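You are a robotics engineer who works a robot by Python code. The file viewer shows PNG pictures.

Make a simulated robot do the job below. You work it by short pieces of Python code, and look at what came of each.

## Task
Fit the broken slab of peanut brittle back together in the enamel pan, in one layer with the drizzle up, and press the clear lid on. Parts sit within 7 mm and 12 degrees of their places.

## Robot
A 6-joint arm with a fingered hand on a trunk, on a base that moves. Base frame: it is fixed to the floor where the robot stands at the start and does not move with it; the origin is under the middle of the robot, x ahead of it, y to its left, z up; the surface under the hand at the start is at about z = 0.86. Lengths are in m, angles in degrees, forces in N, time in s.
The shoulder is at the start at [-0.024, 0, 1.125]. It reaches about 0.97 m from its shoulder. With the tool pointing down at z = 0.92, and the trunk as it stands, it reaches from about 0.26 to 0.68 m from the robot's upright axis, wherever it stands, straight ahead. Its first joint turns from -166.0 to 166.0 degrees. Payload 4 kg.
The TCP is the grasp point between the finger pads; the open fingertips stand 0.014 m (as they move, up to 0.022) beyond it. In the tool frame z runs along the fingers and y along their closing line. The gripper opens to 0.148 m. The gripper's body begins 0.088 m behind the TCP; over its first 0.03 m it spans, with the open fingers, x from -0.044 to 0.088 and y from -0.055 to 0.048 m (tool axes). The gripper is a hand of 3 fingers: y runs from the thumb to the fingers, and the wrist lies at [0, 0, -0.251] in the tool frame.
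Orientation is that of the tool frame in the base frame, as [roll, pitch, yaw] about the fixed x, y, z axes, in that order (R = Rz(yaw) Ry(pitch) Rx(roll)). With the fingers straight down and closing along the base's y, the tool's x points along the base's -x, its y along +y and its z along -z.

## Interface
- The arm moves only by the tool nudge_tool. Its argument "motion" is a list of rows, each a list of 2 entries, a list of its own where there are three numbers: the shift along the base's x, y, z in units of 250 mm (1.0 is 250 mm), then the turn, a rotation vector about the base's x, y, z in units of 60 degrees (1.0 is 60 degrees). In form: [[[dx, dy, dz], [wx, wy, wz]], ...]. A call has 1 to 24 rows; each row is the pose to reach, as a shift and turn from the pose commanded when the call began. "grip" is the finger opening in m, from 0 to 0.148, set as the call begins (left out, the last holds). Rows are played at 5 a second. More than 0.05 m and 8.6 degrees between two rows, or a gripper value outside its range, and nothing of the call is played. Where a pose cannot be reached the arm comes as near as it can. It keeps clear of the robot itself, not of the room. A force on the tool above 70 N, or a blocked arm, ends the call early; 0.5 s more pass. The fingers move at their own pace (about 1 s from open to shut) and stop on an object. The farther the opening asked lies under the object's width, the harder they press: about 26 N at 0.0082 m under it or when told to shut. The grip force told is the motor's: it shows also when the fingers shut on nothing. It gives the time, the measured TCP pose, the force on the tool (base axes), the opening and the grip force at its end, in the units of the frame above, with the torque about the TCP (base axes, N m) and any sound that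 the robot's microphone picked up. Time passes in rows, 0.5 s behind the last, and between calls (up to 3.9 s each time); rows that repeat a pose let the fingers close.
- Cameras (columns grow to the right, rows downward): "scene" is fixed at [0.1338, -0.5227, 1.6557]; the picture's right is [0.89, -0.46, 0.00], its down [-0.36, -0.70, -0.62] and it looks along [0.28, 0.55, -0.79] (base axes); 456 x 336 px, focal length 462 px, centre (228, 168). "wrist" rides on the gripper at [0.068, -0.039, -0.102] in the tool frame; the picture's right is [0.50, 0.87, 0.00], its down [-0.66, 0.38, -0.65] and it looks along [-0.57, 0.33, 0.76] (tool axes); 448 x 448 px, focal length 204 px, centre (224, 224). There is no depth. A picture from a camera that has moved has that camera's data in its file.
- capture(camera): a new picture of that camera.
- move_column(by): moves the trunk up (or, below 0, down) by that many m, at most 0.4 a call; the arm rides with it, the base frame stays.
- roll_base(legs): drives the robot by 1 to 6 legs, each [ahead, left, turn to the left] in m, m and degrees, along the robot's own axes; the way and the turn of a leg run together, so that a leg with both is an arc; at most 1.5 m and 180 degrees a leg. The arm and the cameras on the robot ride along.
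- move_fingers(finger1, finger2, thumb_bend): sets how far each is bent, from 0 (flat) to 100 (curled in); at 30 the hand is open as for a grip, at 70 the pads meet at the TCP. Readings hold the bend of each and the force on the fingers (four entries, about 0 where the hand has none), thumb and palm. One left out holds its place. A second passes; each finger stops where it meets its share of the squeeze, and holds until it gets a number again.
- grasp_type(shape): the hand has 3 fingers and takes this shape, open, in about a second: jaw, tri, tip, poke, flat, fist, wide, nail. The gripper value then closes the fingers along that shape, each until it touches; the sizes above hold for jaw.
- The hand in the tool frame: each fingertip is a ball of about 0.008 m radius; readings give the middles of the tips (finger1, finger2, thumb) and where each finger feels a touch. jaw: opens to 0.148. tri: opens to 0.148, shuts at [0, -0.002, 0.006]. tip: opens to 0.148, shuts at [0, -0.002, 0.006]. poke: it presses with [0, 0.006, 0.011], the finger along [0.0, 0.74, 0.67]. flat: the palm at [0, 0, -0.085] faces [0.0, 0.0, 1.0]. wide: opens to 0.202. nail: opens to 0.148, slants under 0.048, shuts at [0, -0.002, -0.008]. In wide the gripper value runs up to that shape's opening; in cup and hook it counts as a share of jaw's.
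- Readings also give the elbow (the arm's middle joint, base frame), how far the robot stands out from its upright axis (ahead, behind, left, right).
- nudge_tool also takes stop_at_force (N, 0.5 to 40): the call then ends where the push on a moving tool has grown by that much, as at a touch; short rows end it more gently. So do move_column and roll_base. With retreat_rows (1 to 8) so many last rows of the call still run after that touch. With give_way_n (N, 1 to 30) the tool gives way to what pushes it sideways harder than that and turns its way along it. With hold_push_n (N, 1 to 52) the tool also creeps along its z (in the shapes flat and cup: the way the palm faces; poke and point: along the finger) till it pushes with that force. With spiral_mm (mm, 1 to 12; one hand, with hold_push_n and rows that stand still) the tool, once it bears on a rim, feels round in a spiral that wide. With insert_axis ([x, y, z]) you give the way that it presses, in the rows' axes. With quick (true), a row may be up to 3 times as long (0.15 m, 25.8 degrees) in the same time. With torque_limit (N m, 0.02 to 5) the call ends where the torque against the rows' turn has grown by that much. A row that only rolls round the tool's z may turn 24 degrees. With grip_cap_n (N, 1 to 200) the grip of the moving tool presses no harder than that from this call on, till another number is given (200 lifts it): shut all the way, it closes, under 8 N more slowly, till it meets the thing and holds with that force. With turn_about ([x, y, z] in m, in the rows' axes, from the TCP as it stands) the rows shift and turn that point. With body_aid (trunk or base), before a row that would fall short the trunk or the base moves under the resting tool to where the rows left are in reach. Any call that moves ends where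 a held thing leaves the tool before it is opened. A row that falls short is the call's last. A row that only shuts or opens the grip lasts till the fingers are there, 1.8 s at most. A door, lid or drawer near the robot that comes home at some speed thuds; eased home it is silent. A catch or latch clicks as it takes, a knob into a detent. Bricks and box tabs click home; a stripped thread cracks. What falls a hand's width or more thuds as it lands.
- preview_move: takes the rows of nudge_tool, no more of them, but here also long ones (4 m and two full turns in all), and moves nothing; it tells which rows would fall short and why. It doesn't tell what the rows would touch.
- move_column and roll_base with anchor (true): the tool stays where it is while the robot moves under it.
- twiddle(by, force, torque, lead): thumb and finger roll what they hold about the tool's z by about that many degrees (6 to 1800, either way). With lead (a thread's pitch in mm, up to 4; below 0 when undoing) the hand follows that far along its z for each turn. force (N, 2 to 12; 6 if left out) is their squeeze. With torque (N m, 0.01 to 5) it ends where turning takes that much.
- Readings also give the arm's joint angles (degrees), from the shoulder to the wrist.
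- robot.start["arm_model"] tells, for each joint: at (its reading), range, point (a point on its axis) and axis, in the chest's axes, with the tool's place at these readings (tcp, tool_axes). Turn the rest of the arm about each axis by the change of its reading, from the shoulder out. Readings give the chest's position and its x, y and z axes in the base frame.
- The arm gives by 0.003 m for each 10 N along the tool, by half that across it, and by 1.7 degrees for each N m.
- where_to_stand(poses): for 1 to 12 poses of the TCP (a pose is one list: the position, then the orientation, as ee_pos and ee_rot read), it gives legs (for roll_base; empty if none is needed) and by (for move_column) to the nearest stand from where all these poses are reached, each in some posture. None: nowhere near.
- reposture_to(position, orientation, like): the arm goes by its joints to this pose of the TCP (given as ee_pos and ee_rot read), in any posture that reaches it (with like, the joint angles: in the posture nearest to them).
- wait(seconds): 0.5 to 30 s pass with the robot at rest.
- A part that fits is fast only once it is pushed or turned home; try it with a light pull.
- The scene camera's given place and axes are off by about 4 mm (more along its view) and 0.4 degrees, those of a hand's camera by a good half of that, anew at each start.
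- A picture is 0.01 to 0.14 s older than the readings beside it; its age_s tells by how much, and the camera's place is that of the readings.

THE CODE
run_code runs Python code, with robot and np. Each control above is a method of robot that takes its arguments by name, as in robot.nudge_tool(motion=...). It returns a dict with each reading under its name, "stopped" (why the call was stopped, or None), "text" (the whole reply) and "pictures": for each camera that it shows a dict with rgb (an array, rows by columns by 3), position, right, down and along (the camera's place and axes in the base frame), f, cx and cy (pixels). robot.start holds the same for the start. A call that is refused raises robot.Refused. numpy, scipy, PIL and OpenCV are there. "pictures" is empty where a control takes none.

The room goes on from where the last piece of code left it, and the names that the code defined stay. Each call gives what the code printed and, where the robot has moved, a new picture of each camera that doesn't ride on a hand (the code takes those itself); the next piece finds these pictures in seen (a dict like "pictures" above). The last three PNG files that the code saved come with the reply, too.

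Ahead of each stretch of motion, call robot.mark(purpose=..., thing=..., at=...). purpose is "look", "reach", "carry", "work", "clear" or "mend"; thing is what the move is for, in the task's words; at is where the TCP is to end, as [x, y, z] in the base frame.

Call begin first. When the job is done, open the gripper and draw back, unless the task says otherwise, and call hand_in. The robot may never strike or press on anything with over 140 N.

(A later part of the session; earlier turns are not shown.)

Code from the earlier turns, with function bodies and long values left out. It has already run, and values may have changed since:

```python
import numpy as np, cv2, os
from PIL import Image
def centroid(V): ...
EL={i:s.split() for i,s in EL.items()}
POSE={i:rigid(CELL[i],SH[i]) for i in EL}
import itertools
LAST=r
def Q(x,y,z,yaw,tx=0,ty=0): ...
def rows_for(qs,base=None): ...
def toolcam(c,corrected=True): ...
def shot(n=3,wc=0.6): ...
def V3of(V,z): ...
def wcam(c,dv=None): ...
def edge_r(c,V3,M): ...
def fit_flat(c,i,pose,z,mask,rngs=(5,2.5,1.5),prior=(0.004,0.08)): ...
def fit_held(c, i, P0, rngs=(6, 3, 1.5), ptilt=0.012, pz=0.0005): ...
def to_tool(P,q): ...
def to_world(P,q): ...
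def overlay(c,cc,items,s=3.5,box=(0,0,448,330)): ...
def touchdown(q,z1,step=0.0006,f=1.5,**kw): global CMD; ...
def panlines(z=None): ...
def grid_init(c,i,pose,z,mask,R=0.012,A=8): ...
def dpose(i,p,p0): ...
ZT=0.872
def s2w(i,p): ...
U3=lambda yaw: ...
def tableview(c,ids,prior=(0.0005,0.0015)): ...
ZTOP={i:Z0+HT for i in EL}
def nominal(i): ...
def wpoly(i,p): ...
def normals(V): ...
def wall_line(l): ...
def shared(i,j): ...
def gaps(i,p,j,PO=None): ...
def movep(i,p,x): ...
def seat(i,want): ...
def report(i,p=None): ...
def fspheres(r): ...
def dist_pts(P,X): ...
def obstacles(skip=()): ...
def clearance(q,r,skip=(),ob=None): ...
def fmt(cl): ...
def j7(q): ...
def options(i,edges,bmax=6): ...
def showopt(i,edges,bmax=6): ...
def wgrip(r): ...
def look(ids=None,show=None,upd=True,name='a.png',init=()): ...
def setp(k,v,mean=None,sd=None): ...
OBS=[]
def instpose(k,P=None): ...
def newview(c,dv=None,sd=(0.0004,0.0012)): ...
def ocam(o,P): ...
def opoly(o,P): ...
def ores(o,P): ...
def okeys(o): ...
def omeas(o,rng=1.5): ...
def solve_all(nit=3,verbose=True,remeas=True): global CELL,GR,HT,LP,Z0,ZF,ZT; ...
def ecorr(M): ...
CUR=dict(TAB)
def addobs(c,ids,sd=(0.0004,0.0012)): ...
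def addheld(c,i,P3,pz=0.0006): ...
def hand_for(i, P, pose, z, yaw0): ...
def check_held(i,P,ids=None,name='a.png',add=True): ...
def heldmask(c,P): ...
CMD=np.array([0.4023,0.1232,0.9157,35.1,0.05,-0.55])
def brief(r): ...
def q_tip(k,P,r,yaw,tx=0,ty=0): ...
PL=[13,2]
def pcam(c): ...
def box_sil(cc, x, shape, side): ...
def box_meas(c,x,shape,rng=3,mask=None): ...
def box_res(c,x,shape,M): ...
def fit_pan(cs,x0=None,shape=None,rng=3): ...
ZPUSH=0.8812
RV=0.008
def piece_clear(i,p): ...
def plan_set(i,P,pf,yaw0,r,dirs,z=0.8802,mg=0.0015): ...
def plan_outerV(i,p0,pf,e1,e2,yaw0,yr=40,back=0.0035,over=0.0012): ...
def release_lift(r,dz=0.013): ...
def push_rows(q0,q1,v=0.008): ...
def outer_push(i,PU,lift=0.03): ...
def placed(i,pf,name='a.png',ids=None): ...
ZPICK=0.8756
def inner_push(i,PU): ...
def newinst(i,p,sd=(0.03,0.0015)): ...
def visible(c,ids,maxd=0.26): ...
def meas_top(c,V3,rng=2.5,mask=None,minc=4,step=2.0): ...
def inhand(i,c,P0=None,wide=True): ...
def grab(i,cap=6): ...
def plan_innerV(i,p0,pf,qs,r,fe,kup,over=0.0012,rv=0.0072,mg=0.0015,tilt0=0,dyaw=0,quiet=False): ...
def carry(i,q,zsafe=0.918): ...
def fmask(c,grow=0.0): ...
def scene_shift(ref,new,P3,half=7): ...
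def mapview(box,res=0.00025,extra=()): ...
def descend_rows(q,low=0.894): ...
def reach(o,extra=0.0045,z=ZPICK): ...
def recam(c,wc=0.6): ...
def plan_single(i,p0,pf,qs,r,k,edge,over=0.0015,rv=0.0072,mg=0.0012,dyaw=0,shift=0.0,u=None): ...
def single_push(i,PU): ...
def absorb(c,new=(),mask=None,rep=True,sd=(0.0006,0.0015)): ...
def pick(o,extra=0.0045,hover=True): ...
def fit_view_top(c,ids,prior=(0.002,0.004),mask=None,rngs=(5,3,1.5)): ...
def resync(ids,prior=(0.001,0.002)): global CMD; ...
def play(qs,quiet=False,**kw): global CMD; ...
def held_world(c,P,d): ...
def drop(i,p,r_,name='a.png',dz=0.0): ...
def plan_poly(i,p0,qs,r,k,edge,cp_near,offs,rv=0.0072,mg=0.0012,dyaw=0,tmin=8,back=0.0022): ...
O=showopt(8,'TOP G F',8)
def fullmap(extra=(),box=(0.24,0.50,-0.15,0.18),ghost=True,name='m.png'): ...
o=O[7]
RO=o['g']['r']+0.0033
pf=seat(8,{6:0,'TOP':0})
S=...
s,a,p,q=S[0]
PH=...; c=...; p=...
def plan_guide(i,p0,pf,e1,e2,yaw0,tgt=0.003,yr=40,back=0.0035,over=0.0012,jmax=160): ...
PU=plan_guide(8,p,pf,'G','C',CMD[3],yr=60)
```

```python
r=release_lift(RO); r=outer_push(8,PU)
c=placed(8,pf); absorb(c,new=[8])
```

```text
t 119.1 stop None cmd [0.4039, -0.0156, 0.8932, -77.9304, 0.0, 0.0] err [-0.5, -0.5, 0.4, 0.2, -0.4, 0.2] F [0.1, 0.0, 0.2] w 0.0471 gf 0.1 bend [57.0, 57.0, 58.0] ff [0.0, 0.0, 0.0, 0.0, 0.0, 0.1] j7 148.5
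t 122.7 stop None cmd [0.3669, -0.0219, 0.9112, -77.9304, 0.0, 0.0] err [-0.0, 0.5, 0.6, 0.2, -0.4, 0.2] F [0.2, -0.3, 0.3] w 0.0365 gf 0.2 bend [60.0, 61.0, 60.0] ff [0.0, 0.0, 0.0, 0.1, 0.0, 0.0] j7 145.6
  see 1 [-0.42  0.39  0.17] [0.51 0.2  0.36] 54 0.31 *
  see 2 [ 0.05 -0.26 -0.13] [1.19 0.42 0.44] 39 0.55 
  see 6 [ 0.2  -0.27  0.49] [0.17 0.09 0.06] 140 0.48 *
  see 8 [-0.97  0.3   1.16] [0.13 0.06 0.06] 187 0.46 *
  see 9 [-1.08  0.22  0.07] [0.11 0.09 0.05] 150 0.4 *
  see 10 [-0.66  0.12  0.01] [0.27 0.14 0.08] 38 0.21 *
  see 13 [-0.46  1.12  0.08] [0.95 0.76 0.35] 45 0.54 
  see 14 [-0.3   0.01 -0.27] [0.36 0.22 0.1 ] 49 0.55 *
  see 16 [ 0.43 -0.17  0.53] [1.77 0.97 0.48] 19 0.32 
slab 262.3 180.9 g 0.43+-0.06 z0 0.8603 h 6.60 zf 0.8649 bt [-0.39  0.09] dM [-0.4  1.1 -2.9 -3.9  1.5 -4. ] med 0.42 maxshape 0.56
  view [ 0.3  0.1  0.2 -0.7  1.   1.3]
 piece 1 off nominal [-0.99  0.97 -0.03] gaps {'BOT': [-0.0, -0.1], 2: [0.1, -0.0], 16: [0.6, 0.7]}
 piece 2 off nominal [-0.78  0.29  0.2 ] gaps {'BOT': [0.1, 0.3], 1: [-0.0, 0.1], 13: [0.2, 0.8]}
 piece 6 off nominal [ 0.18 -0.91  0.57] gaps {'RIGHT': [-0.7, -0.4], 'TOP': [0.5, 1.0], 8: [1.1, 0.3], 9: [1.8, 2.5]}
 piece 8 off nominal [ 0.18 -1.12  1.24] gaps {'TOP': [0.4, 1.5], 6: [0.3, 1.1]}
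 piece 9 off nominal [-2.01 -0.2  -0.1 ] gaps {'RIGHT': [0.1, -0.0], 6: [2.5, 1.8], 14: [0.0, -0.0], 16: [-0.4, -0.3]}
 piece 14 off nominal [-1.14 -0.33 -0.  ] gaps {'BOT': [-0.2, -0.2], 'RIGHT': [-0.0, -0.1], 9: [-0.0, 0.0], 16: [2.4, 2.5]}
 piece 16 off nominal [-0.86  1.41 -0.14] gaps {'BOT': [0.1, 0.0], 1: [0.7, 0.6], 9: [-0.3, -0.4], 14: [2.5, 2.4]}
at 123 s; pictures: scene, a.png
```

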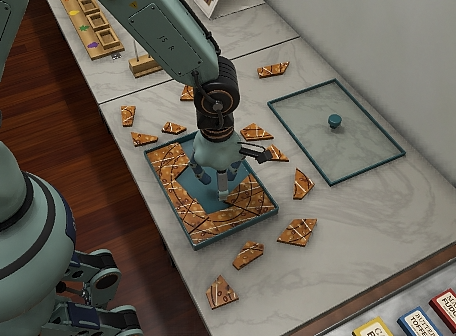

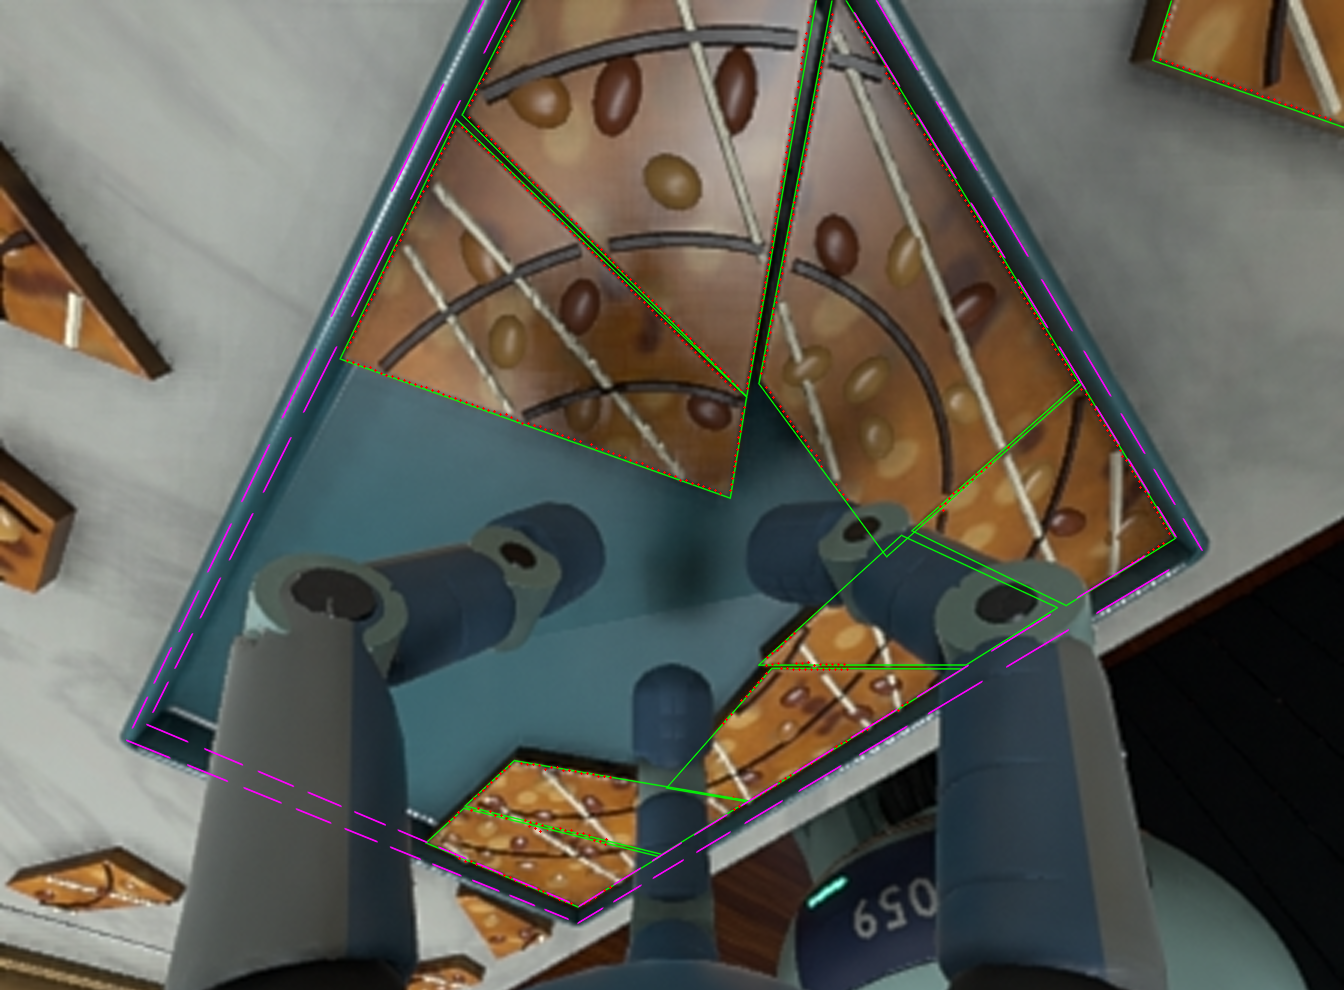

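```python
def renew(c,ids):
    for j in ids:
        CUR[j]=newinst(j,POSE[j])
        for o_ in OBS:
            if o_['c'] is c and o_['i']==j: o_['inst']=CUR[j]; o_.pop('J',None)
    solve_all(3)
    for j in ids: report(j)
renew(c,[6]); report(8)
O=showopt(3,'H I TOP',7); print(robot.start['arm_model']['range'], LAST['text'][-900:])
```

```text
slab 262.3 180.9 g 0.43+-0.06 z0 0.8603 h 6.62 zf 0.8649 bt [-0.38  0.08] dM [-0.5  1.1 -2.9 -3.9  1.7 -4.1] med 0.42 maxshape 0.12
 piece 6 off nominal [ 0.38 -0.9   0.7 ] gaps {'RIGHT': [-0.7, -0.3], 'TOP': [0.2, 0.9], 8: [1.1, 0.3], 9: [1.9, 2.8]}
 piece 8 off nominal [ 0.28 -1.11  1.29] gaps {'TOP': [0.3, 1.4], 6: [0.3, 1.1]}
0 ['I', 'TOP', 'H'] b26 r29.3 mg11 com9 yaw 21->132 pick [(40.8, 4), (22.7, 'TOP'), (38.9, 'TOP')] place [(21.1, 'TOP'), (-4.7, 'TOP'), (13.0, 8)]
1 ['I', 'TOP', 'H'] b23 r29.1 mg12 com9 yaw 24->135 pick [(42.7, 4), (22.8, 4), (36.4, 'TOP')] place [(22.8, 'TOP'), (-4.7, 'TOP'), (11.3, 8)]
2 ['I', 'TOP', 'H'] b20 r28.9 mg13 com8 yaw 27->138 pick [(44.7, 4), (21.8, 4), (33.9, 'TOP')] place [(24.6, 'TOP'), (-4.7, 'TOP'), (9.6, 8)]
3 ['I', 'TOP', 'H'] b20 r28.8 mg12 com7 yaw 30->141 pick [(46.6, 4), (20.8, 4), (31.5, 'TOP')] place [(26.4, 'TOP'), (-4.7, 'TOP'), (8.1, 8)]
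4 ['I', 'TOP', 'H'] b23 r28.9 mg10 com6 yaw 33->144 pick [(48.6, 4), (19.9, 4), (29.1, 'TOP')] place [(28.1, 'TOP'), (-4.6, 'TOP'), (6.7, 8)]
5 ['I', 'TOP', 'H'] b26 r28.9 mg8 com6 yaw 36->147 pick [(50.6, 4), (19.0, 4), (26.7, 'TOP')] place [(29.8, 'TOP'), (-4.6, 'TOP'), (5.4, 8)]
[[-164.0, 164.0], [-84.0, 118.0], [0.0, 0.0], [2.0, 147.0], [-164.0, 164.0], [-115.0, 115.0], [-172.0, 172.0]] time: 122.7
ee_pos: [0.3669, -0.0214, 0.9118]
ee_rot: [179.7, -0.3, -77.7]
force: [0.2, -0.3, 0.3]
moment: [0.0, -0.02, -0.02]
width: 0.0365
grasp_force: 0.2
shape: jaw
bend: [60.0, 61.0, 60.0]
finger forces: [0.0, 0.0, 0.0, 0.1, 0.0, 0.0]
fingertips: [[0.0232, 0.0128, 0.0059], [-0.0217, 0.0124, 0.0062], [-0.0002, -0.0259, 0.0058]]
joint angles: [18.8, 20.0, 0.0, 122.3, 4.1, 30.7, 145.6]
elbow: [0.1727, 0.0554, 1.4396]
joints allow a turn about the tool's z of: [20.0, -310.0]
trunk travel left (down, up): [-0.275, 0.042]
robot x, y, heading: [-0.0004, 0.1095, 0.1]
stands out: [0.443, 0.278, 0.351, 0.26]
chest position: [-0.0547, 0.11, 1.1293]
chest axes: [[0.9912, 0.0, -0.1321], [0.0, 1.0, -0.0001], [0.1321, 0.0001, 0.9912]]
at 123 s; pictures: none, as the robot has not moved
```

```python
o=O[2]; PH=pick(o,0.0045,hover=False)
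RO=o['g']['r']+0.0033
pf=seat(3,{8:0,'TOP':0})
if PH is not None:
    S=plan_set(3,PH,pf,o['qs'][3],RO,range(120,181,5))
    for s,a,p,q in S[:8]: print(round(s*1e3),a,q.round(4),fmt(clearance(q,RO,skip=[3])))
```

```text
t 126.7 stop None cmd [0.517, 0.1012, 0.8756, 26.712, 0.0, 0.0] err [-0.2, 1.1, -0.6, -0.2, -0.2, 0.1] F [0.3, 0.3, 0.2] w 0.0508 gf 0.0 bend [57.0, 57.0, 56.0] ff [0.1, 0.1, 0.0, 0.0, 0.0, 0.1] j7 62.9
  see 3 [-0.21 -0.43 -0.02] [0.48 0.15 0.17] 80 0.97 *
  see 4 [-0.1  -0.31  0.73] [0.56 0.17 0.17] 63 0.47 *
slab 262.3 180.9 g 0.42+-0.06 z0 0.8603 h 6.63 zf 0.8648 bt [-0.38  0.09] dM [-0.4  1.1 -3.  -4.   1.7 -4. ] med 0.42 maxshape 0.10
  view [ 0.1  0.2 -0.1  0.2 -0.2 -0.3]
t 127.8 stop None cmd [0.517, 0.1012, 0.8756, 26.712, 0.0, 0.0] err [-0.3, 1.1, -0.6, -0.2, -0.1, 0.0] F [0.3, 0.5, 0.0] w 0.0431 gf 6.2 bend [60.0, 59.0, 59.0] ff [3.8, 5.4, 0.0, 0.0, 5.1, 0.0] j7 62.9
    touch: [[0.0179, 0.0136, 0.0046], [-0.0208, 0.0104, 0.0051], [-0.002, -0.0227, 0.006]]
[[0.024, 0.0139, 0.0046], [-0.0249, 0.0145, 0.0054], [-0.0004, -0.0278, 0.0068]]
  in hand 3 [-0.75  0.75  3.61  5.62 -0.17  0.31] 62 0.48 z [ 8.8 11.4 16.2 10. ]
29 175 [  0.3979   0.0182   0.8802 138.4767   0.       0.    ] [(33.6, 2), (1.7, 'TOP'), (17.6, 8)]
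29 180 [  0.3978   0.0157   0.8802 138.4767   0.       0.    ] [(34.7, 2), (1.8, 'TOP'), (15.4, 8)]
30 165 [  0.3978   0.0235   0.8802 138.4767   0.       0.    ] [(31.6, 2), (1.7, 'TOP'), (22.3, 8)]
30 170 [  0.3973   0.0209   0.8802 138.4767   0.       0.    ] [(32.0, 2), (2.2, 'TOP'), (20.2, 8)]
31 160 [  0.3977   0.0263   0.8802 138.4767   0.       0.    ] [(30.6, 2), (1.9, 'TOP'), (25.0, 8)]
32 155 [  0.3978   0.0292   0.8802 138.4767   0.       0.    ] [(30.0, 2), (1.8, 'TOP'), (27.5, 8)]
34 150 [  0.3974   0.0327   0.8802 138.4767   0.       0.    ] [(29.0, 2), (2.1, 'TOP'), (30.7, 8)]
35 145 [  0.3981   0.0358   0.8802 138.4767   0.       0.    ] [(29.3, 2), (1.5, 'TOP'), (33.2, 8)]
at 128 s; pictures: scene, a.png, b.png
```

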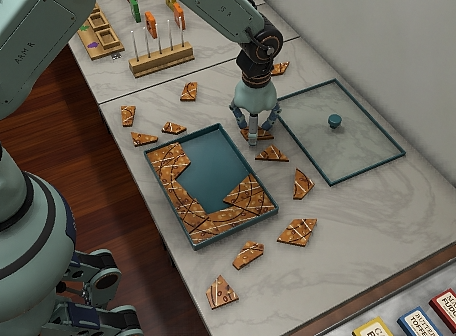

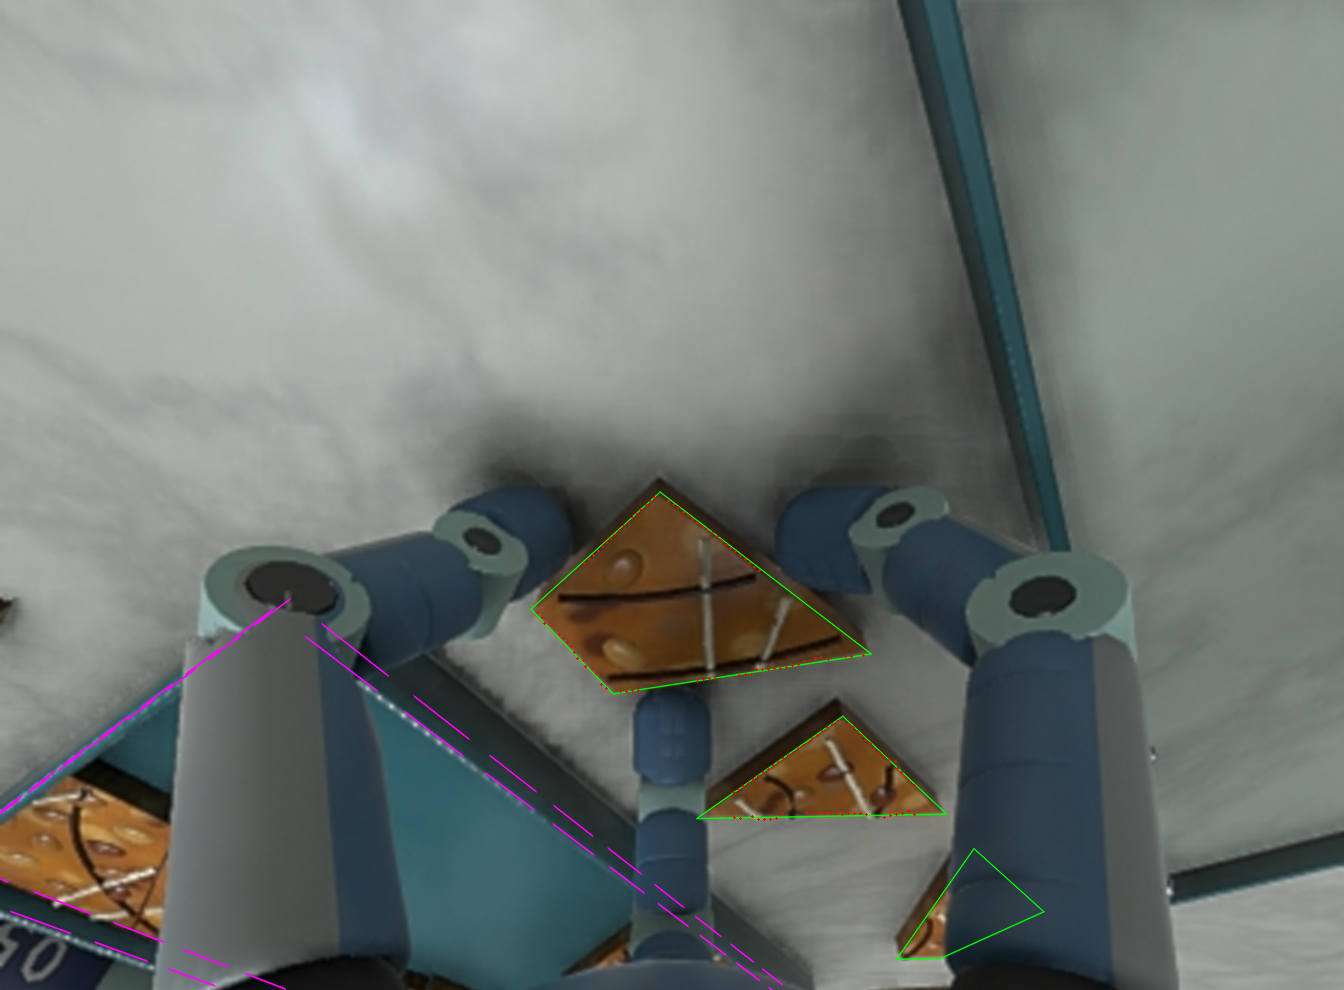

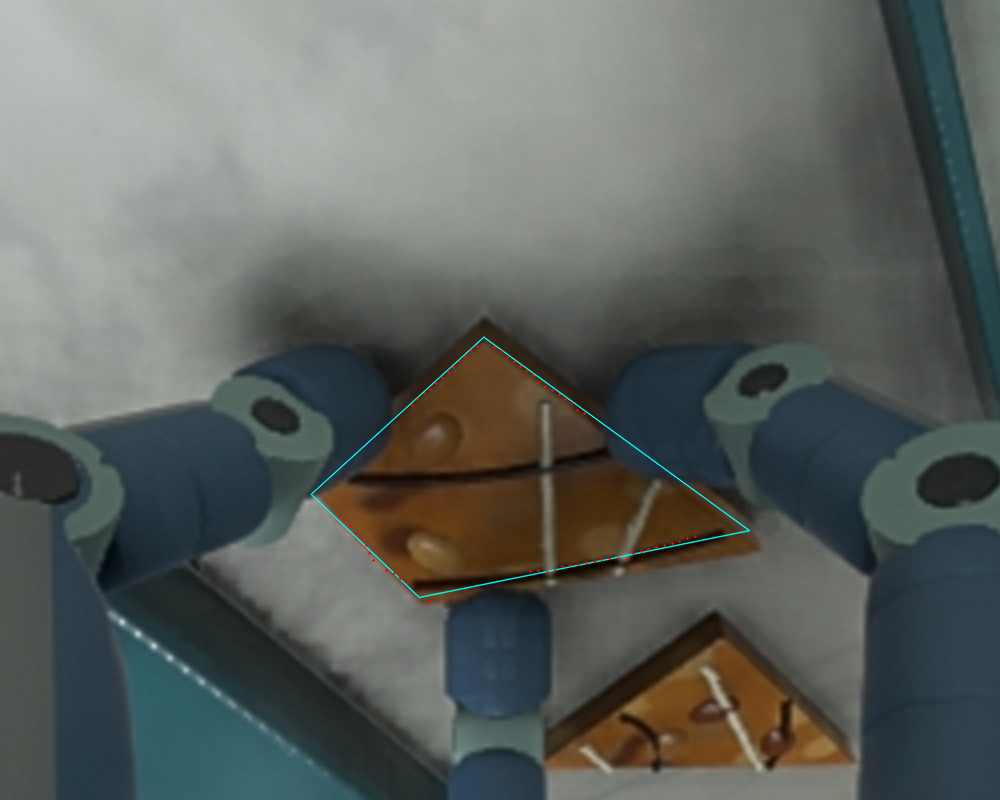

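```python
cG=shot(3); PH,inf=inhand(3,cG,None,False)
Image.fromarray(overlay(cG,toolcam(cG),[(PH,(0,255,255),inf['M'])],4,(100,80,350,280))).save('b.png')
S=plan_set(3,PH,pf,o['qs'][3],RO,range(130,181,5))
for s,a,p,q in S[:8]:
    print(round(s*1e3),a,q.round(4),fmt(clearance(q,RO,skip=[3])))
    PU=plan_innerV(3,p,pf,q,RO,o['fe'],1)
```

```text
in hand 3 [ 0.48  0.98 -0.03 -1.09 -0.08 -1.02] 66 0.63 z [8.5 7.9 7.1 8.3]
30 170 [  0.398    0.02     0.8802 137.1841   0.       0.    ] [(33.7, 2), (1.8, 'TOP'), (19.8, 8)]
  innerV dyaw 0 tilt 20 between 20.8 edgemargin 12.1 len 30.0 [(19.0, 'TOP'), (1.9, 'TOP'), (2.2, 8)]
30 175 [  0.3977   0.0174   0.8802 137.1841   0.       0.    ] [(34.5, 2), (2.0, 'TOP'), (17.6, 8)]
  innerV dyaw 0 tilt 20 between 21.5 edgemargin 12.1 len 30.0 [(19.0, 'TOP'), (1.9, 'TOP'), (2.3, 8)]
30 180 [  0.3976   0.0148   0.8802 137.1841   0.       0.    ] [(35.6, 2), (2.1, 'TOP'), (15.3, 8)]
  innerV dyaw 0 tilt 20 between 22.0 edgemargin 12.1 len 30.0 [(19.0, 'TOP'), (1.9, 'TOP'), (2.4, 8)]
31 165 [  0.3976   0.0228   0.8802 137.1841   0.       0.    ] [(32.3, 2), (2.1, 'TOP'), (22.5, 8)]
  innerV dyaw 0 tilt 20 between 19.9 edgemargin 12.1 len 31.0 [(19.0, 'TOP'), (1.9, 'TOP'), (2.1, 8)]
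32 160 [  0.3975   0.0257   0.8802 137.1841   0.       0.    ] [(31.3, 2), (2.2, 'TOP'), (25.2, 8)]
  innerV dyaw 0 tilt 20 between 18.9 edgemargin 12.1 len 32.0 [(19.0, 'TOP'), (1.9, 'TOP'), (2.0, 8)]
33 155 [  0.3977   0.0287   0.8802 137.1841   0.       0.    ] [(30.8, 2), (2.1, 'TOP'), (27.8, 8)]
  innerV dyaw 0 tilt 20 between 17.8 edgemargin 12.1 len 33.0 [(19.1, 'TOP'), (1.9, 'TOP'), (2.0, 8)]
34 150 [  0.3981   0.0318   0.8802 137.1841   0.       0.    ] [(30.7, 2), (1.7, 'TOP'), (30.4, 8)]
  innerV dyaw 0 tilt 20 between 16.5 edgemargin 12.1 len 34.0 [(19.1, 'TOP'), (1.9, 'TOP'), (1.9, 8)]
36 145 [  0.3981   0.0354   0.8802 137.1841   0.       0.    ] [(30.1, 2), (1.7, 'TOP'), (33.6, 8)]
  innerV dyaw 0 tilt 20 between 15.1 edgemargin 12.1 len 36.0 [(19.2, 'TOP'), (1.9, 'TOP'), (1.8, 8)]
at 128 s; pictures: b.png
```

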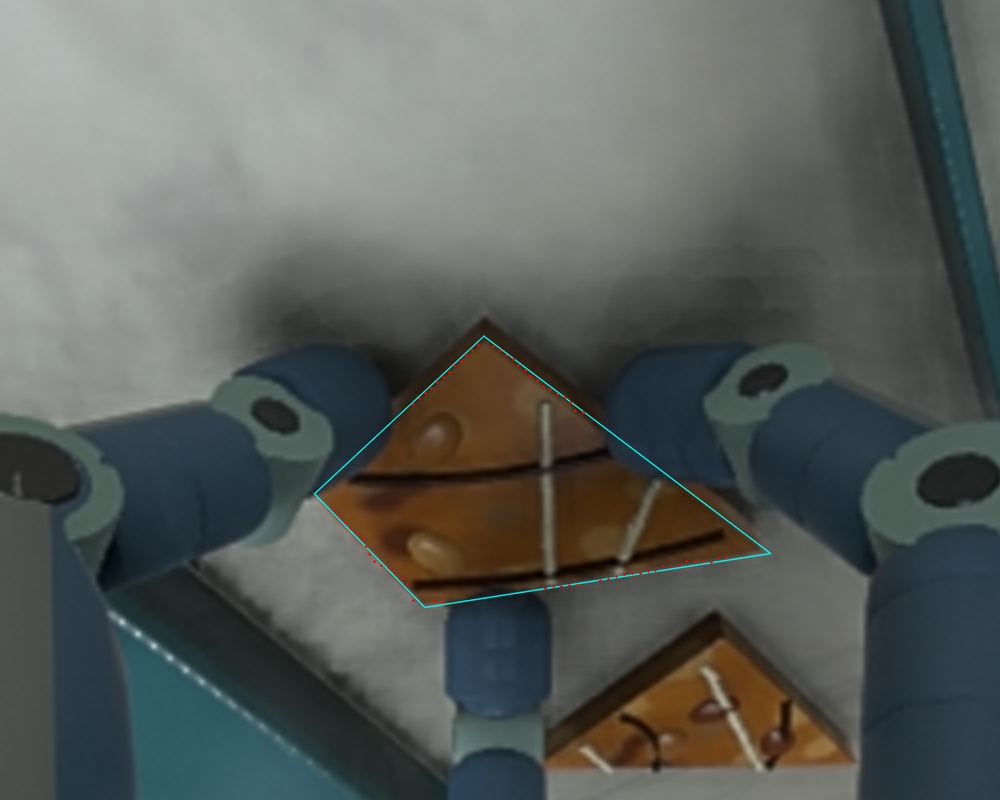

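```python
s,a,p,q=[x for x in S if x[1]==155][0]
r=carry(3,q); c,PH,p=check_held(3,PH)
PU=plan_innerV(3,p,pf,CMD,RO,o['fe'],1)
print(robot.preview_move(motion=rows_for(PU['rows']))['text'][:400]); print(LAST['joint angles'])
```

```text
t 132.1 stop None cmd [0.3977, 0.0287, 0.8802, 137.1841, 0.0, 0.0] err [-0.7, -0.4, 1.4, -0.3, -0.1, 0.1] F [0.4, 1.3, -0.1] w 0.0428 gf 5.8 bend [60.0, 59.0, 59.0] ff [3.8, 5.5, 0.0, 0.0, 5.1, 0.0] j7 -60.4
    touch: [[0.0174, 0.0131, 0.0042], [-0.0213, 0.011, 0.0052], [-0.0022, -0.0228, 0.0069]]
  in hand 3 [ 0.51 -0.71 -1.34 -0.26 -0.11  0.44] 68 0.3 z [6.7 6.6 6.5 6.8]
  see 13 [ 0.01 -0.86  0.23] [0.34 0.09 0.16] 61 0.31
  see 2 [ 0.38 -0.61  0.27] [0.17 0.08 0.09] 116 0.38
  see 1 [ 0.92 -0.21  0.04] [0.17 0.04 0.07] 87 0.27
  see 16 [ 1.11 -0.23  0.17] [0.17 0.07 0.09] 93 0.27
  see 9 [ 4.01 -0.31  0.06] [0.34 2.62 0.17] 72 0.25
  see 8 [1.32 0.55 0.14] [0.49 0.19 0.2 ] 50 0.26
 piece 3 off nominal [-29.75  12.72  -0.38] gaps {'TOP': [30.9, 30.5], 8: [24.9, 24.0]}
  innerV dyaw 0 tilt 20 between 17.8 edgemargin 11.7 len 33.7 [(19.1, 'TOP'), (1.9, 'TOP'), (1.9, 8)]
would fall short: row 18 (row 18: joint 4 at its end (1 is at the shoulder); short by 0.008 m and 7.0 degrees; another posture of the arm reaches the last pose; with body_aid the robot looks for a place from which the rows are in reach)
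fingertips at the last pose, as now bent (base frame): [[0.42, 0.042, 0.907], [0.456, 0.01, 0.913], [0.409, -0.005, 0.906]]
[10.9, 25.3, 0.0, 119.5, 3.0, 27.8, -60.4]
at 132 s; pictures: scene, a.png
```

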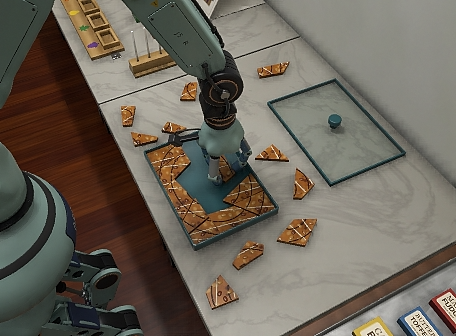

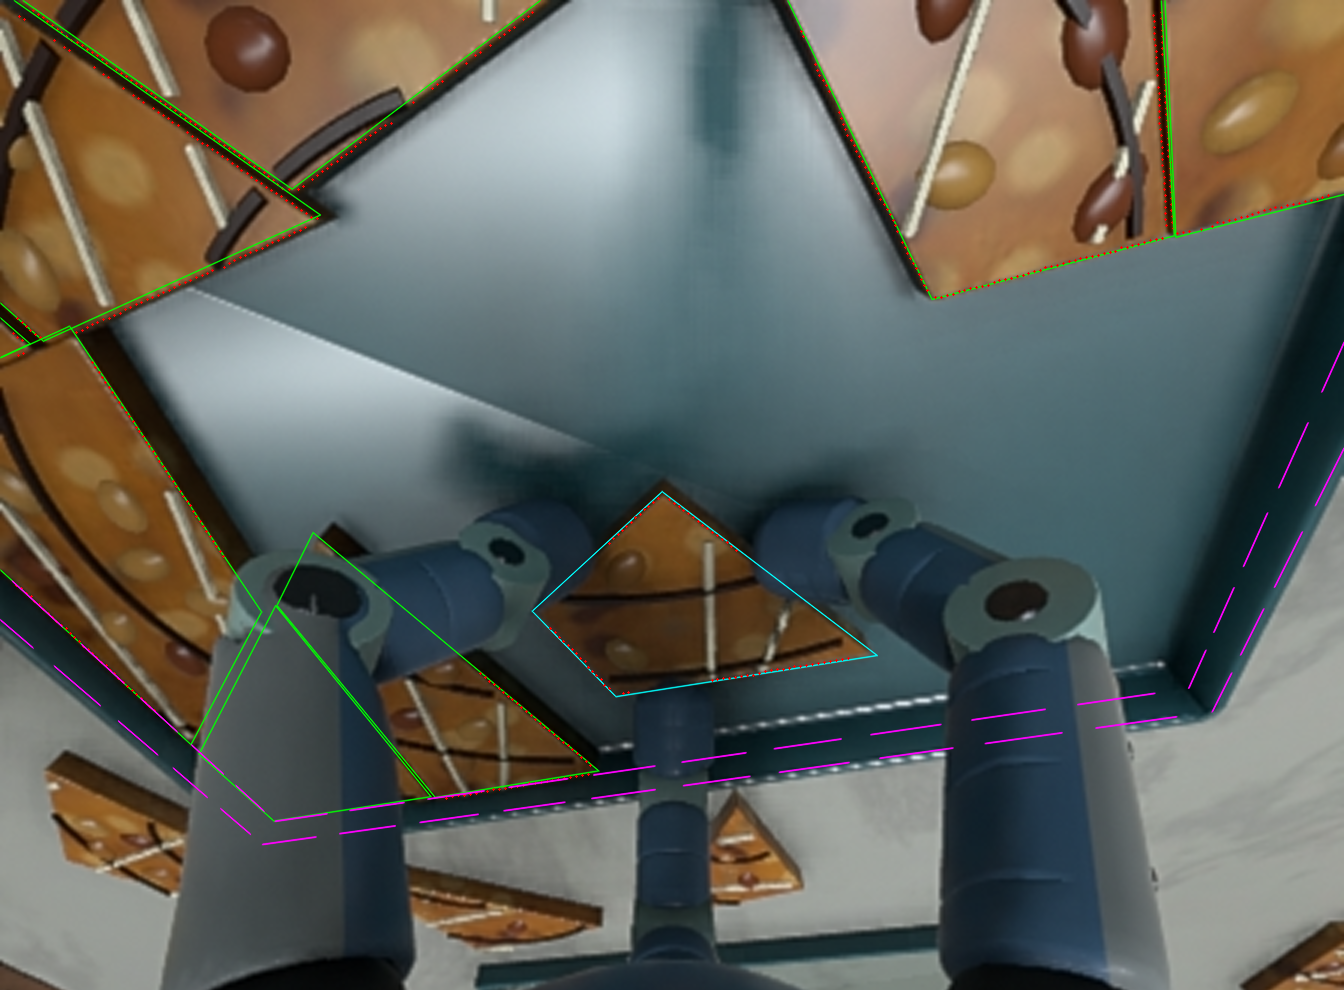

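```python
POSE[3]=p; ZTOP[3]=ZT
PU=plan_outerV(3,p,pf,'I','H',CMD[3],yr=70)
fullmap([(PU['q0'],PU['r'],(255,0,0)),(PU['q1'],PU['r'],(0,0,255))],ghost=False)
O18=showopt(18,'LEFT O P',4)
```

```text
outerV yaw 195 r 26 fingers (1, 2) miss 0.6 between 11.5 mg 20.1 clear 9.0 len 33.7
0 ['LEFT', 'P', 'O'] b20 r22.8 mg19 com3 yaw 61->102 pick [(22.3, 15), (-1.7, 'LEFT'), (35.2, 17)] place [(-3.6, 'LEFT'), (11.8, 'TOP'), (12.3, 'LEFT')]
1 ['O', 'LEFT', 'P'] b20 r22.8 mg19 com3 yaw 181->222 pick [(34.9, 17), (22.3, 15), (5.1, 'LEFT')] place [(12.3, 'LEFT'), (-3.6, 'LEFT'), (14.3, 'TOP')]
2 ['LEFT', 'P', 'O'] b17 r22.6 mg21 com3 yaw 64->105 pick [(23.7, 15), (-1.9, 'LEFT'), (37.1, 17)] place [(-3.6, 'LEFT'), (10.4, 'TOP'), (13.7, 'LEFT')]
3 ['O', 'LEFT', 'P'] b17 r22.6 mg21 com3 yaw 184->225 pick [(36.9, 17), (23.7, 15), (4.9, 'LEFT')] place [(13.7, 'LEFT'), (-3.6, 'LEFT'), (13.0, 'TOP')]
4 ['LEFT', 'P', 'O'] b17 r22.6 mg21 com4 yaw 67->108 pick [(25.0, 15), (-2.0, 'LEFT'), (38.9, 17)] place [(-3.5, 'LEFT'), (9.1, 'TOP'), (15.2, 'LEFT')]
5 ['O', 'LEFT', 'P'] b17 r22.6 mg21 com4 yaw 187->228 pick [(38.8, 17), (25.0, 15), (4.7, 'LEFT')] place [(15.2, 'LEFT'), (-3.5, 'LEFT'), (11.7, 'TOP')]
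6 ['P', 'O', 'LEFT'] b20 r22.6 mg19 com4 yaw -50->-9 pick [(-2.0, 'LEFT'), (40.6, 17), (27.4, 15)] place [(7.9, 'TOP'), (16.7, 'LEFT'), (-3.5, 'LEFT')]
7 ['LEFT', 'P', 'O'] b20 r22.6 mg19 com4 yaw 70->111 pick [(26.3, 15), (-2.0, 'LEFT'), (40.6, 17)] place [(-3.5, 'LEFT'), (7.9, 'TOP'), (16.7, 'LEFT')]
8 ['O', 'LEFT', 'P'] b20 r22.6 mg19 com4 yaw 190->231 pick [(40.6, 17), (26.3, 15), (4.6, 'LEFT')] place [(16.7, 'LEFT'), (-3.5, 'LEFT'), (10.5, 'TOP')]
at 132 s; pictures: m.png
```

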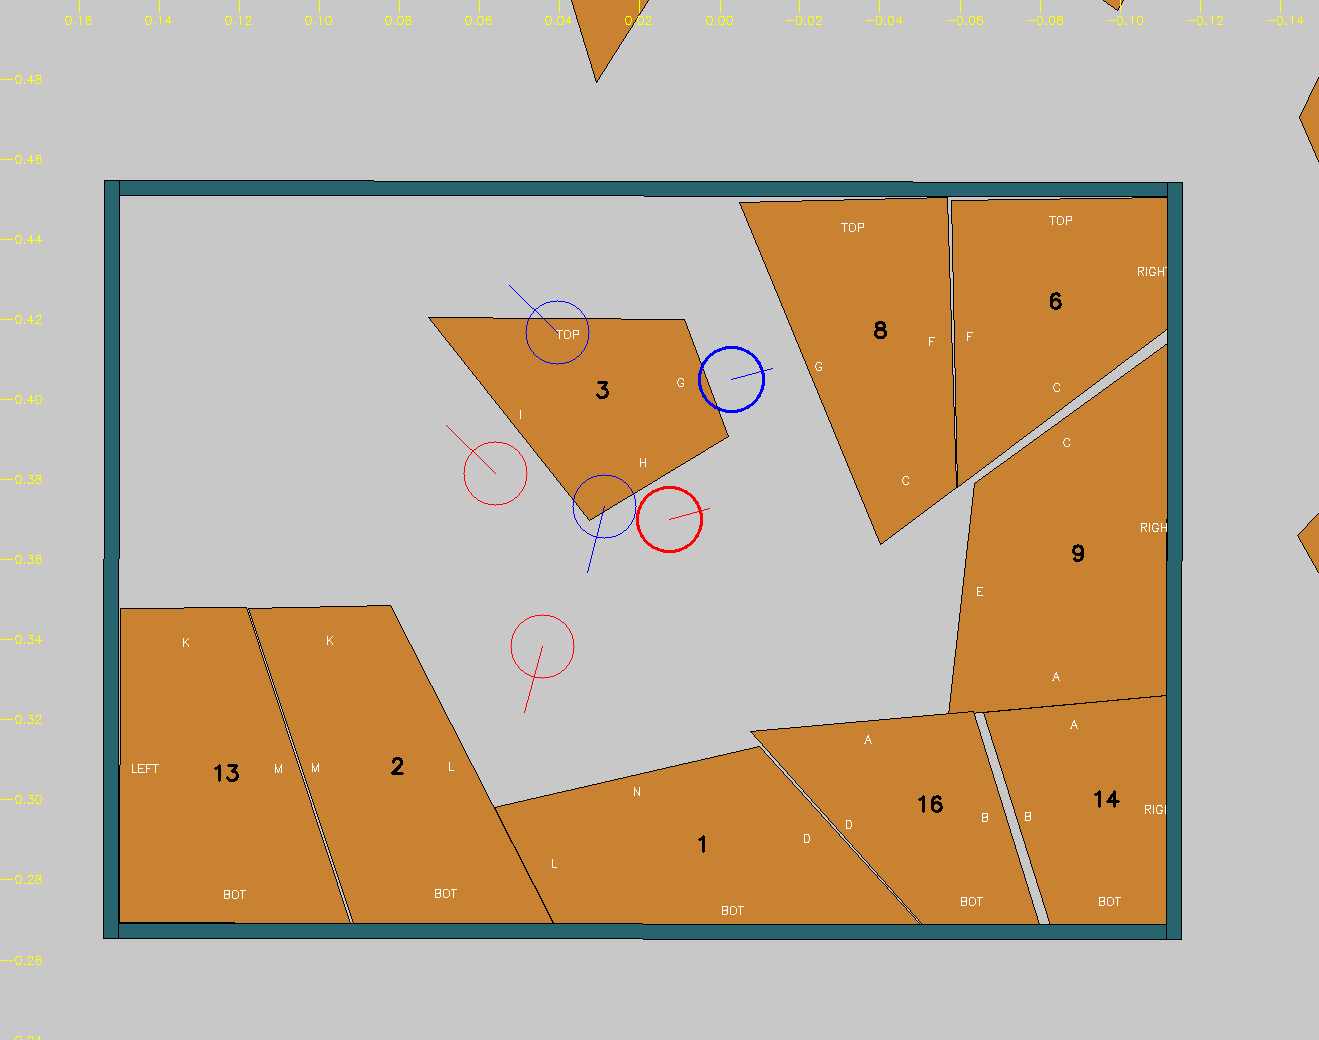

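```python
PU=plan_outerV(3,p,seat(3,{8:-0.6,'TOP':0}),'I','H',CMD[3],yr=70)
r=release_lift(RO); r=outer_push(3,PU)
c=placed(3,pf); absorb(c,new=[3,8])
```

```text
outerV yaw 199 r 30 fingers (1, 2) miss 0.5 between 13.3 mg 13.5 clear 2.7 len 33.9
t 133.7 stop None cmd [0.3977, 0.0287, 0.8932, 137.1841, 0.0, 0.0] err [-1.1, 0.1, 0.1, -0.3, -0.1, 0.1] F [0.6, -0.9, -0.1] w 0.0483 gf 0.1 bend [57.0, 57.0, 57.0] ff [0.1, 0.0, 0.1, 0.1, 0.1, 0.0] j7 -60.2
t 138.3 stop None cmd [0.3946, 0.0209, 0.9112, 199.1841, 0.0, 0.0] err [1.2, 0.2, -0.7, -0.3, 0.1, 0.1] F [0.0, -0.1, 0.7] w 0.045 gf 0.2 bend [58.0, 59.0, 58.0] ff [0.0, 0.0, 0.0, 0.0, 0.0, 0.1] j7 -123.5
  see 1 [ 0.26 -0.12 -0.15] [0.16 0.06 0.11] 132 0.46 *
  see 2 [ 0.03 -0.4   0.22] [0.28 0.12 0.11] 105 0.37 *
  see 3 [ 0.05 -0.37  0.01] [0.42 0.23 0.25] 55 0.39 *
  see 4 [0.76 0.61 1.1 ] [1.   0.67 0.38] 27 0.5 
  see 5 [0.53 0.91 0.19] [0.53 0.19 0.27] 59 0.52 *
  see 6 [ 0.3   0.32 -0.27] [0.12 0.06 0.06] 170 0.39 *
  see 8 [ 0.42  0.07 -0.32] [0.13 0.09 0.06] 126 0.38 *
  see 13 [-0.44 -0.16  0.42] [0.29 0.1  0.17] 76 0.2 *
  see 18 [-0.11 -0.21  0.24] [0.85 0.71 0.34] 45 0.3 
slab 262.1 180.8 g 0.41+-0.06 z0 0.8603 h 6.68 zf 0.8648 bt [-0.39  0.12] dM [-0.4  1.2 -3.  -3.7  1.4 -3.7] med 0.42 maxshape 0.26
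  view [-0.1 -0.1  0.1 -0.4  0.8 -1.9]
 piece 1 off nominal [-0.94  0.97 -0.02] gaps {'BOT': [0.1, 0.0], 2: [0.1, -0.0], 16: [0.6, 0.7]}
 piece 2 off nominal [-0.8   0.34  0.22] gaps {'BOT': [0.2, 0.3], 1: [-0.0, 0.1], 13: [0.3, 0.8]}
 piece 3 off nominal [ 0.97 -1.8  -0.  ] gaps {'TOP': [0.0, 0.0], 8: [0.0, -0.4]}
 piece 6 off nominal [ 0.35 -0.85  0.35] gaps {'RIGHT': [-0.5, -0.3], 'TOP': [0.4, 0.8], 8: [0.7, 0.2], 9: [2.2, 2.7]}
 piece 8 off nominal [ 0.58 -1.27  0.77] gaps {'TOP': [0.2, 0.9], 3: [-0.4, 0.0], 6: [0.2, 0.7]}
 piece 9 off nominal [-2.08 -0.23 -0.16] gaps {'RIGHT': [0.2, -0.0], 6: [2.7, 2.1], 14: [-0.1, -0.2], 16: [-0.5, -0.5]}
 piece 13 off nominal [-0.98  0.02 -0.16] gaps {'LEFT': [0.5, 0.2], 'BOT': [0.1, -0.1], 2: [0.8, 0.3]}
 piece 16 off nominal [-0.78  1.4  -0.19] gaps {'BOT': [0.2, 0.1], 1: [0.7, 0.6], 9: [-0.5, -0.5], 14: [2.5, 2.4]}
at 138 s; pictures: scene, a.png
```

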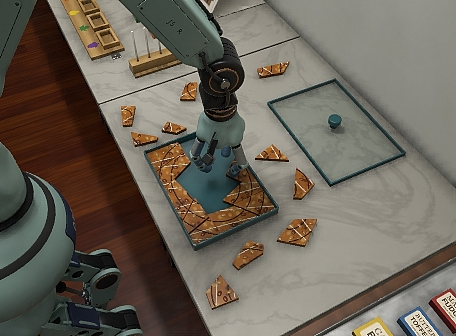

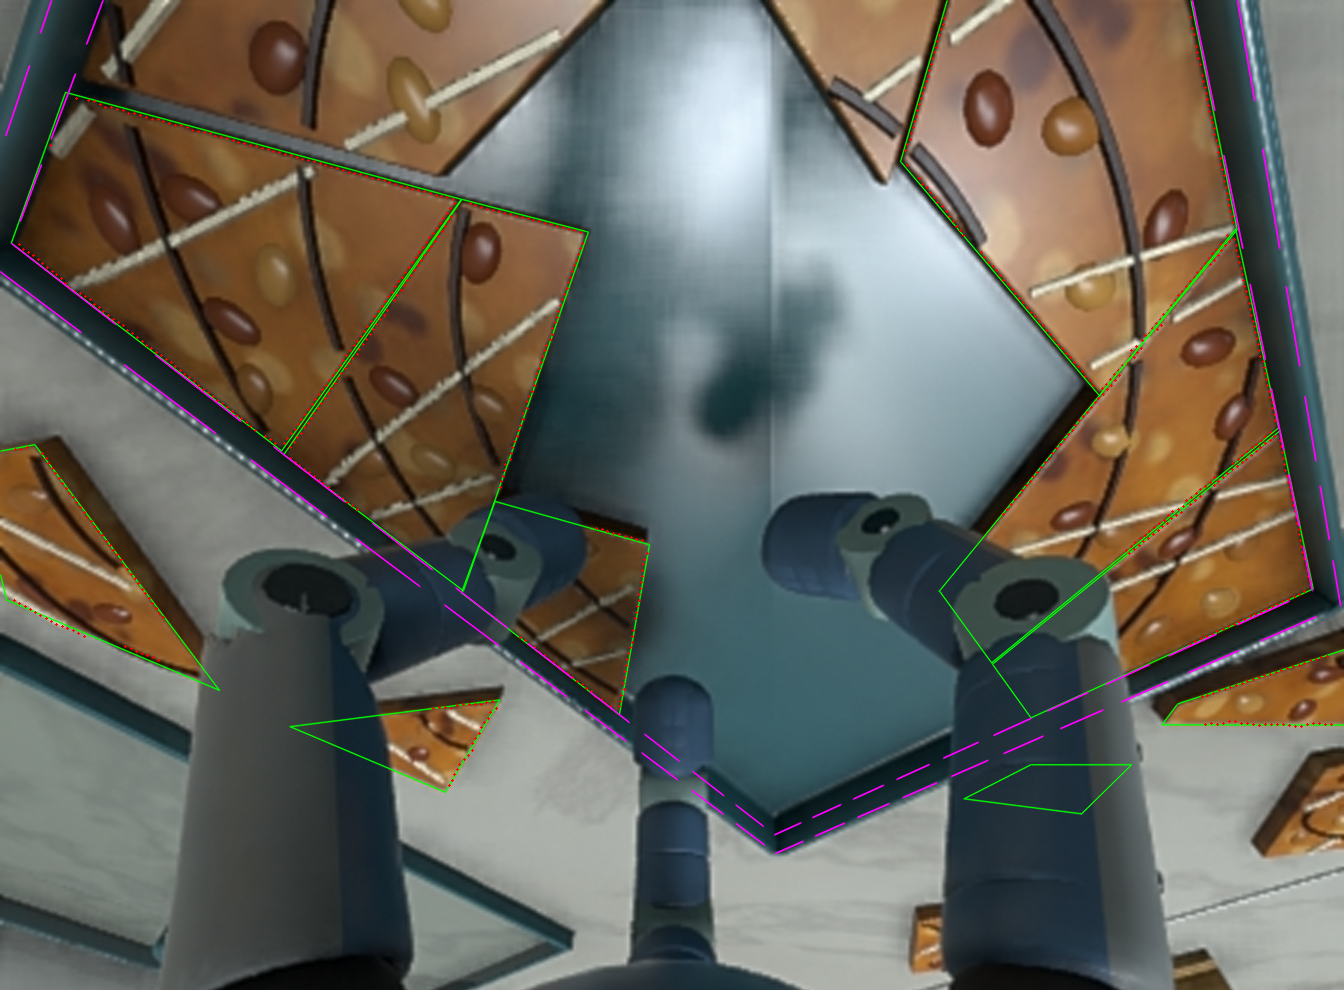

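```python
O=showopt(18,'LEFT O P',1)
o=[x for x in O if x['fe']==['O','LEFT','P']][0]
def pick(o,extra=0.0045,hover=False):
    i=o['i']; rest=[j for j in EL if j not in PL]
    r=reach(o,extra=extra,z=ZPICK)
    if r['stopped']: return None
    cP=look(rest,upd=False); p,f=fit_flat(wcam(cP),i,POSE[i],ZTOP[i],fmask(cP,-0.0005),rngs=(4,2.5,1.5))
    if np.abs(dpose(i,p,POSE[i])).max()<1.3: absorb(cP,rep=False)
    else: POSE[i]=p
    if max(r['finger forces'])>2.0: print('finger presses on something'); return None
    r=grab(i); cG=shot(3); P,inf=inhand(i,cG,None,False); P2,inf2=inhand(i,cG)
    if inf2['n']>inf['n']+5 and np.ptp(P2[:,2])<0.003: P,inf=P2,inf2
    Image.fromarray(overlay(cG,toolcam(cG),[(P,(0,255,255),inf['M'])],4,(100,80,350,280))).save('b.png'); return P
PH=pick(o,0.004)
RO=o['g']['r']+0.0033
pf=seat(18,{'LEFT':0,'TOP':0})
if PH is not None:
    S=plan_set(18,PH,pf,o['qs'][3],RO,range(220,271,5))
    for s,a,p,q in S[:8]:
        print(round(s*1e3),a,q.round(4),fmt(clearance(q,RO,skip=[18])))
        PU=plan_innerV(18,p,pf,q,RO,o['fe'],1)
```

```text
0 ['LEFT', 'P', 'O'] b17 r22.6 mg21 com3 yaw 64->105 pick [(23.6, 15), (-1.9, 'LEFT'), (37.1, 17)] place [(-3.7, 'LEFT'), (10.4, 'TOP'), (13.8, 'LEFT')]
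1 ['O', 'LEFT', 'P'] b17 r22.6 mg21 com3 yaw 184->225 pick [(36.9, 17), (23.6, 15), (4.9, 'LEFT')] place [(13.8, 'LEFT'), (-3.7, 'LEFT'), (13.0, 'TOP')]
2 ['LEFT', 'P', 'O'] b17 r22.6 mg21 com4 yaw 67->108 pick [(25.0, 15), (-2.0, 'LEFT'), (38.9, 17)] place [(-3.6, 'LEFT'), (9.1, 'TOP'), (15.3, 'LEFT')]
3 ['O', 'LEFT', 'P'] b17 r22.6 mg21 com4 yaw 187->228 pick [(38.9, 17), (25.0, 15), (4.7, 'LEFT')] place [(15.3, 'LEFT'), (-3.6, 'LEFT'), (11.7, 'TOP')]
t 140.6 stop None cmd [0.2733, 0.2041, 0.8756, 183.9822, 0.0, 0.0] err [-0.8, 0.4, 0.4, 0.0, 0.3, -0.1] F [0.5, 0.0, -0.1] w 0.0366 gf 0.1 bend [60.0, 60.0, 60.0] ff [0.0, 0.1, 0.1, 0.0, 0.1, 0.0] j7 -68.9
  see 15 [0.65 0.12 0.55] [0.82 0.22 0.21] 50 0.52 
  see 17 [0.11 0.07 0.83] [0.59 0.23 0.25] 28 0.37 *
  see 18 [0.31 0.47 1.45] [0.37 0.14 0.13] 64 0.57 *
t 141.7 stop None cmd [0.2733, 0.2041, 0.8756, 183.9822, 0.0, 0.0] err [-1.0, 0.3, 0.4, 0.0, 0.3, -0.1] F [-1.1, -0.3, 0.5] w 0.028 gf 4.5 bend [63.0, 62.0, 63.0] ff [3.3, 4.4, 0.0, 0.0, 4.4, 0.0] j7 -68.9
    touch: [[0.0128, 0.0108, 0.0058], [-0.0152, 0.0079, 0.0057], [-0.0005, -0.0157, 0.0056]]
[[0.0193, 0.0109, 0.0062], [-0.0204, 0.0118, 0.0065], [0.0004, -0.0209, 0.0057]]
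  in hand 18 [ 0.26  0.9  -0.06 -3.4  -0.06  0.26] 38 0.4 z [5.8 8.4 9.  8.6]
  in hand 18 [ 0.54  0.54  0.03 -0.49  1.17  0.73] 47 1.21 z [7.3 7.5 8.6 8.7]
32 260 [  0.4061   0.1025   0.8802 224.2618   0.       0.    ] [(15.1, 2), (1.9, 'LEFT'), (12.9, 'TOP')]
  innerV dyaw 0 tilt 25 between 11.2 edgemargin 18.1 len 32.0 [(8.9, 'LEFT'), (1.8, 'LEFT'), (8.1, 'TOP')]
33 250 [  0.4003   0.103    0.8802 224.2618   0.       0.    ] [(11.2, 2), (1.5, 'LEFT'), (18.1, 'TOP')]
  innerV dyaw 0 tilt 25 between 12.8 edgemargin 18.1 len 33.0 [(7.6, 2), (1.8, 'LEFT'), (7.9, 'TOP')]
33 255 [  0.4031   0.1021   0.8802 224.2618   0.       0.    ] [(13.0, 2), (2.1, 'LEFT'), (15.7, 'TOP')]
  innerV dyaw 0 tilt 25 between 12.0 edgemargin 18.1 len 33.0 [(9.0, 'LEFT'), (1.8, 'LEFT'), (8.0, 'TOP')]
35 245 [  0.3968   0.1023   0.8802 224.2618   0.       0.    ] [(8.7, 2), (2.0, 'LEFT'), (21.3, 'TOP')]
  innerV dyaw 0 tilt 25 between 13.5 edgemargin 18.1 len 35.0 [(5.8, 2), (1.8, 'LEFT'), (7.8, 'TOP')]
35 265 [  0.4086   0.0992   0.8802 224.2618   0.       0.    ] [(16.7, 2), (4.0, 'LEFT'), (10.6, 'TOP')]
  innerV dyaw 0 tilt 25 between 10.2 edgemargin 18.1 len 35.0 [(8.9, 'LEFT'), (1.8, 'LEFT'), (8.2, 'TOP')]
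36 240 [  0.3936   0.1028   0.8802 224.2618   0.       0.    ] [(6.6, 2), (1.7, 'LEFT'), (24.3, 'TOP')]
  innerV dyaw 0 tilt 25 between 14.1 edgemargin 18.1 len 36.0 [(4.4, 2), (1.8, 'LEFT'), (7.7, 'TOP')]
38 235 [  0.3898   0.1029   0.8802 224.2618   0.       0.    ] [(4.0, 2), (1.6, 'LEFT'), (27.8, 'TOP')]
  innerV dyaw 0 tilt 25 between 14.6 edgemargin 18.1 len 38.0 [(2.4, 2), (1.8, 'LEFT'), (7.7, 'TOP')]
at 142 s; pictures: scene, a.png, b.png
```

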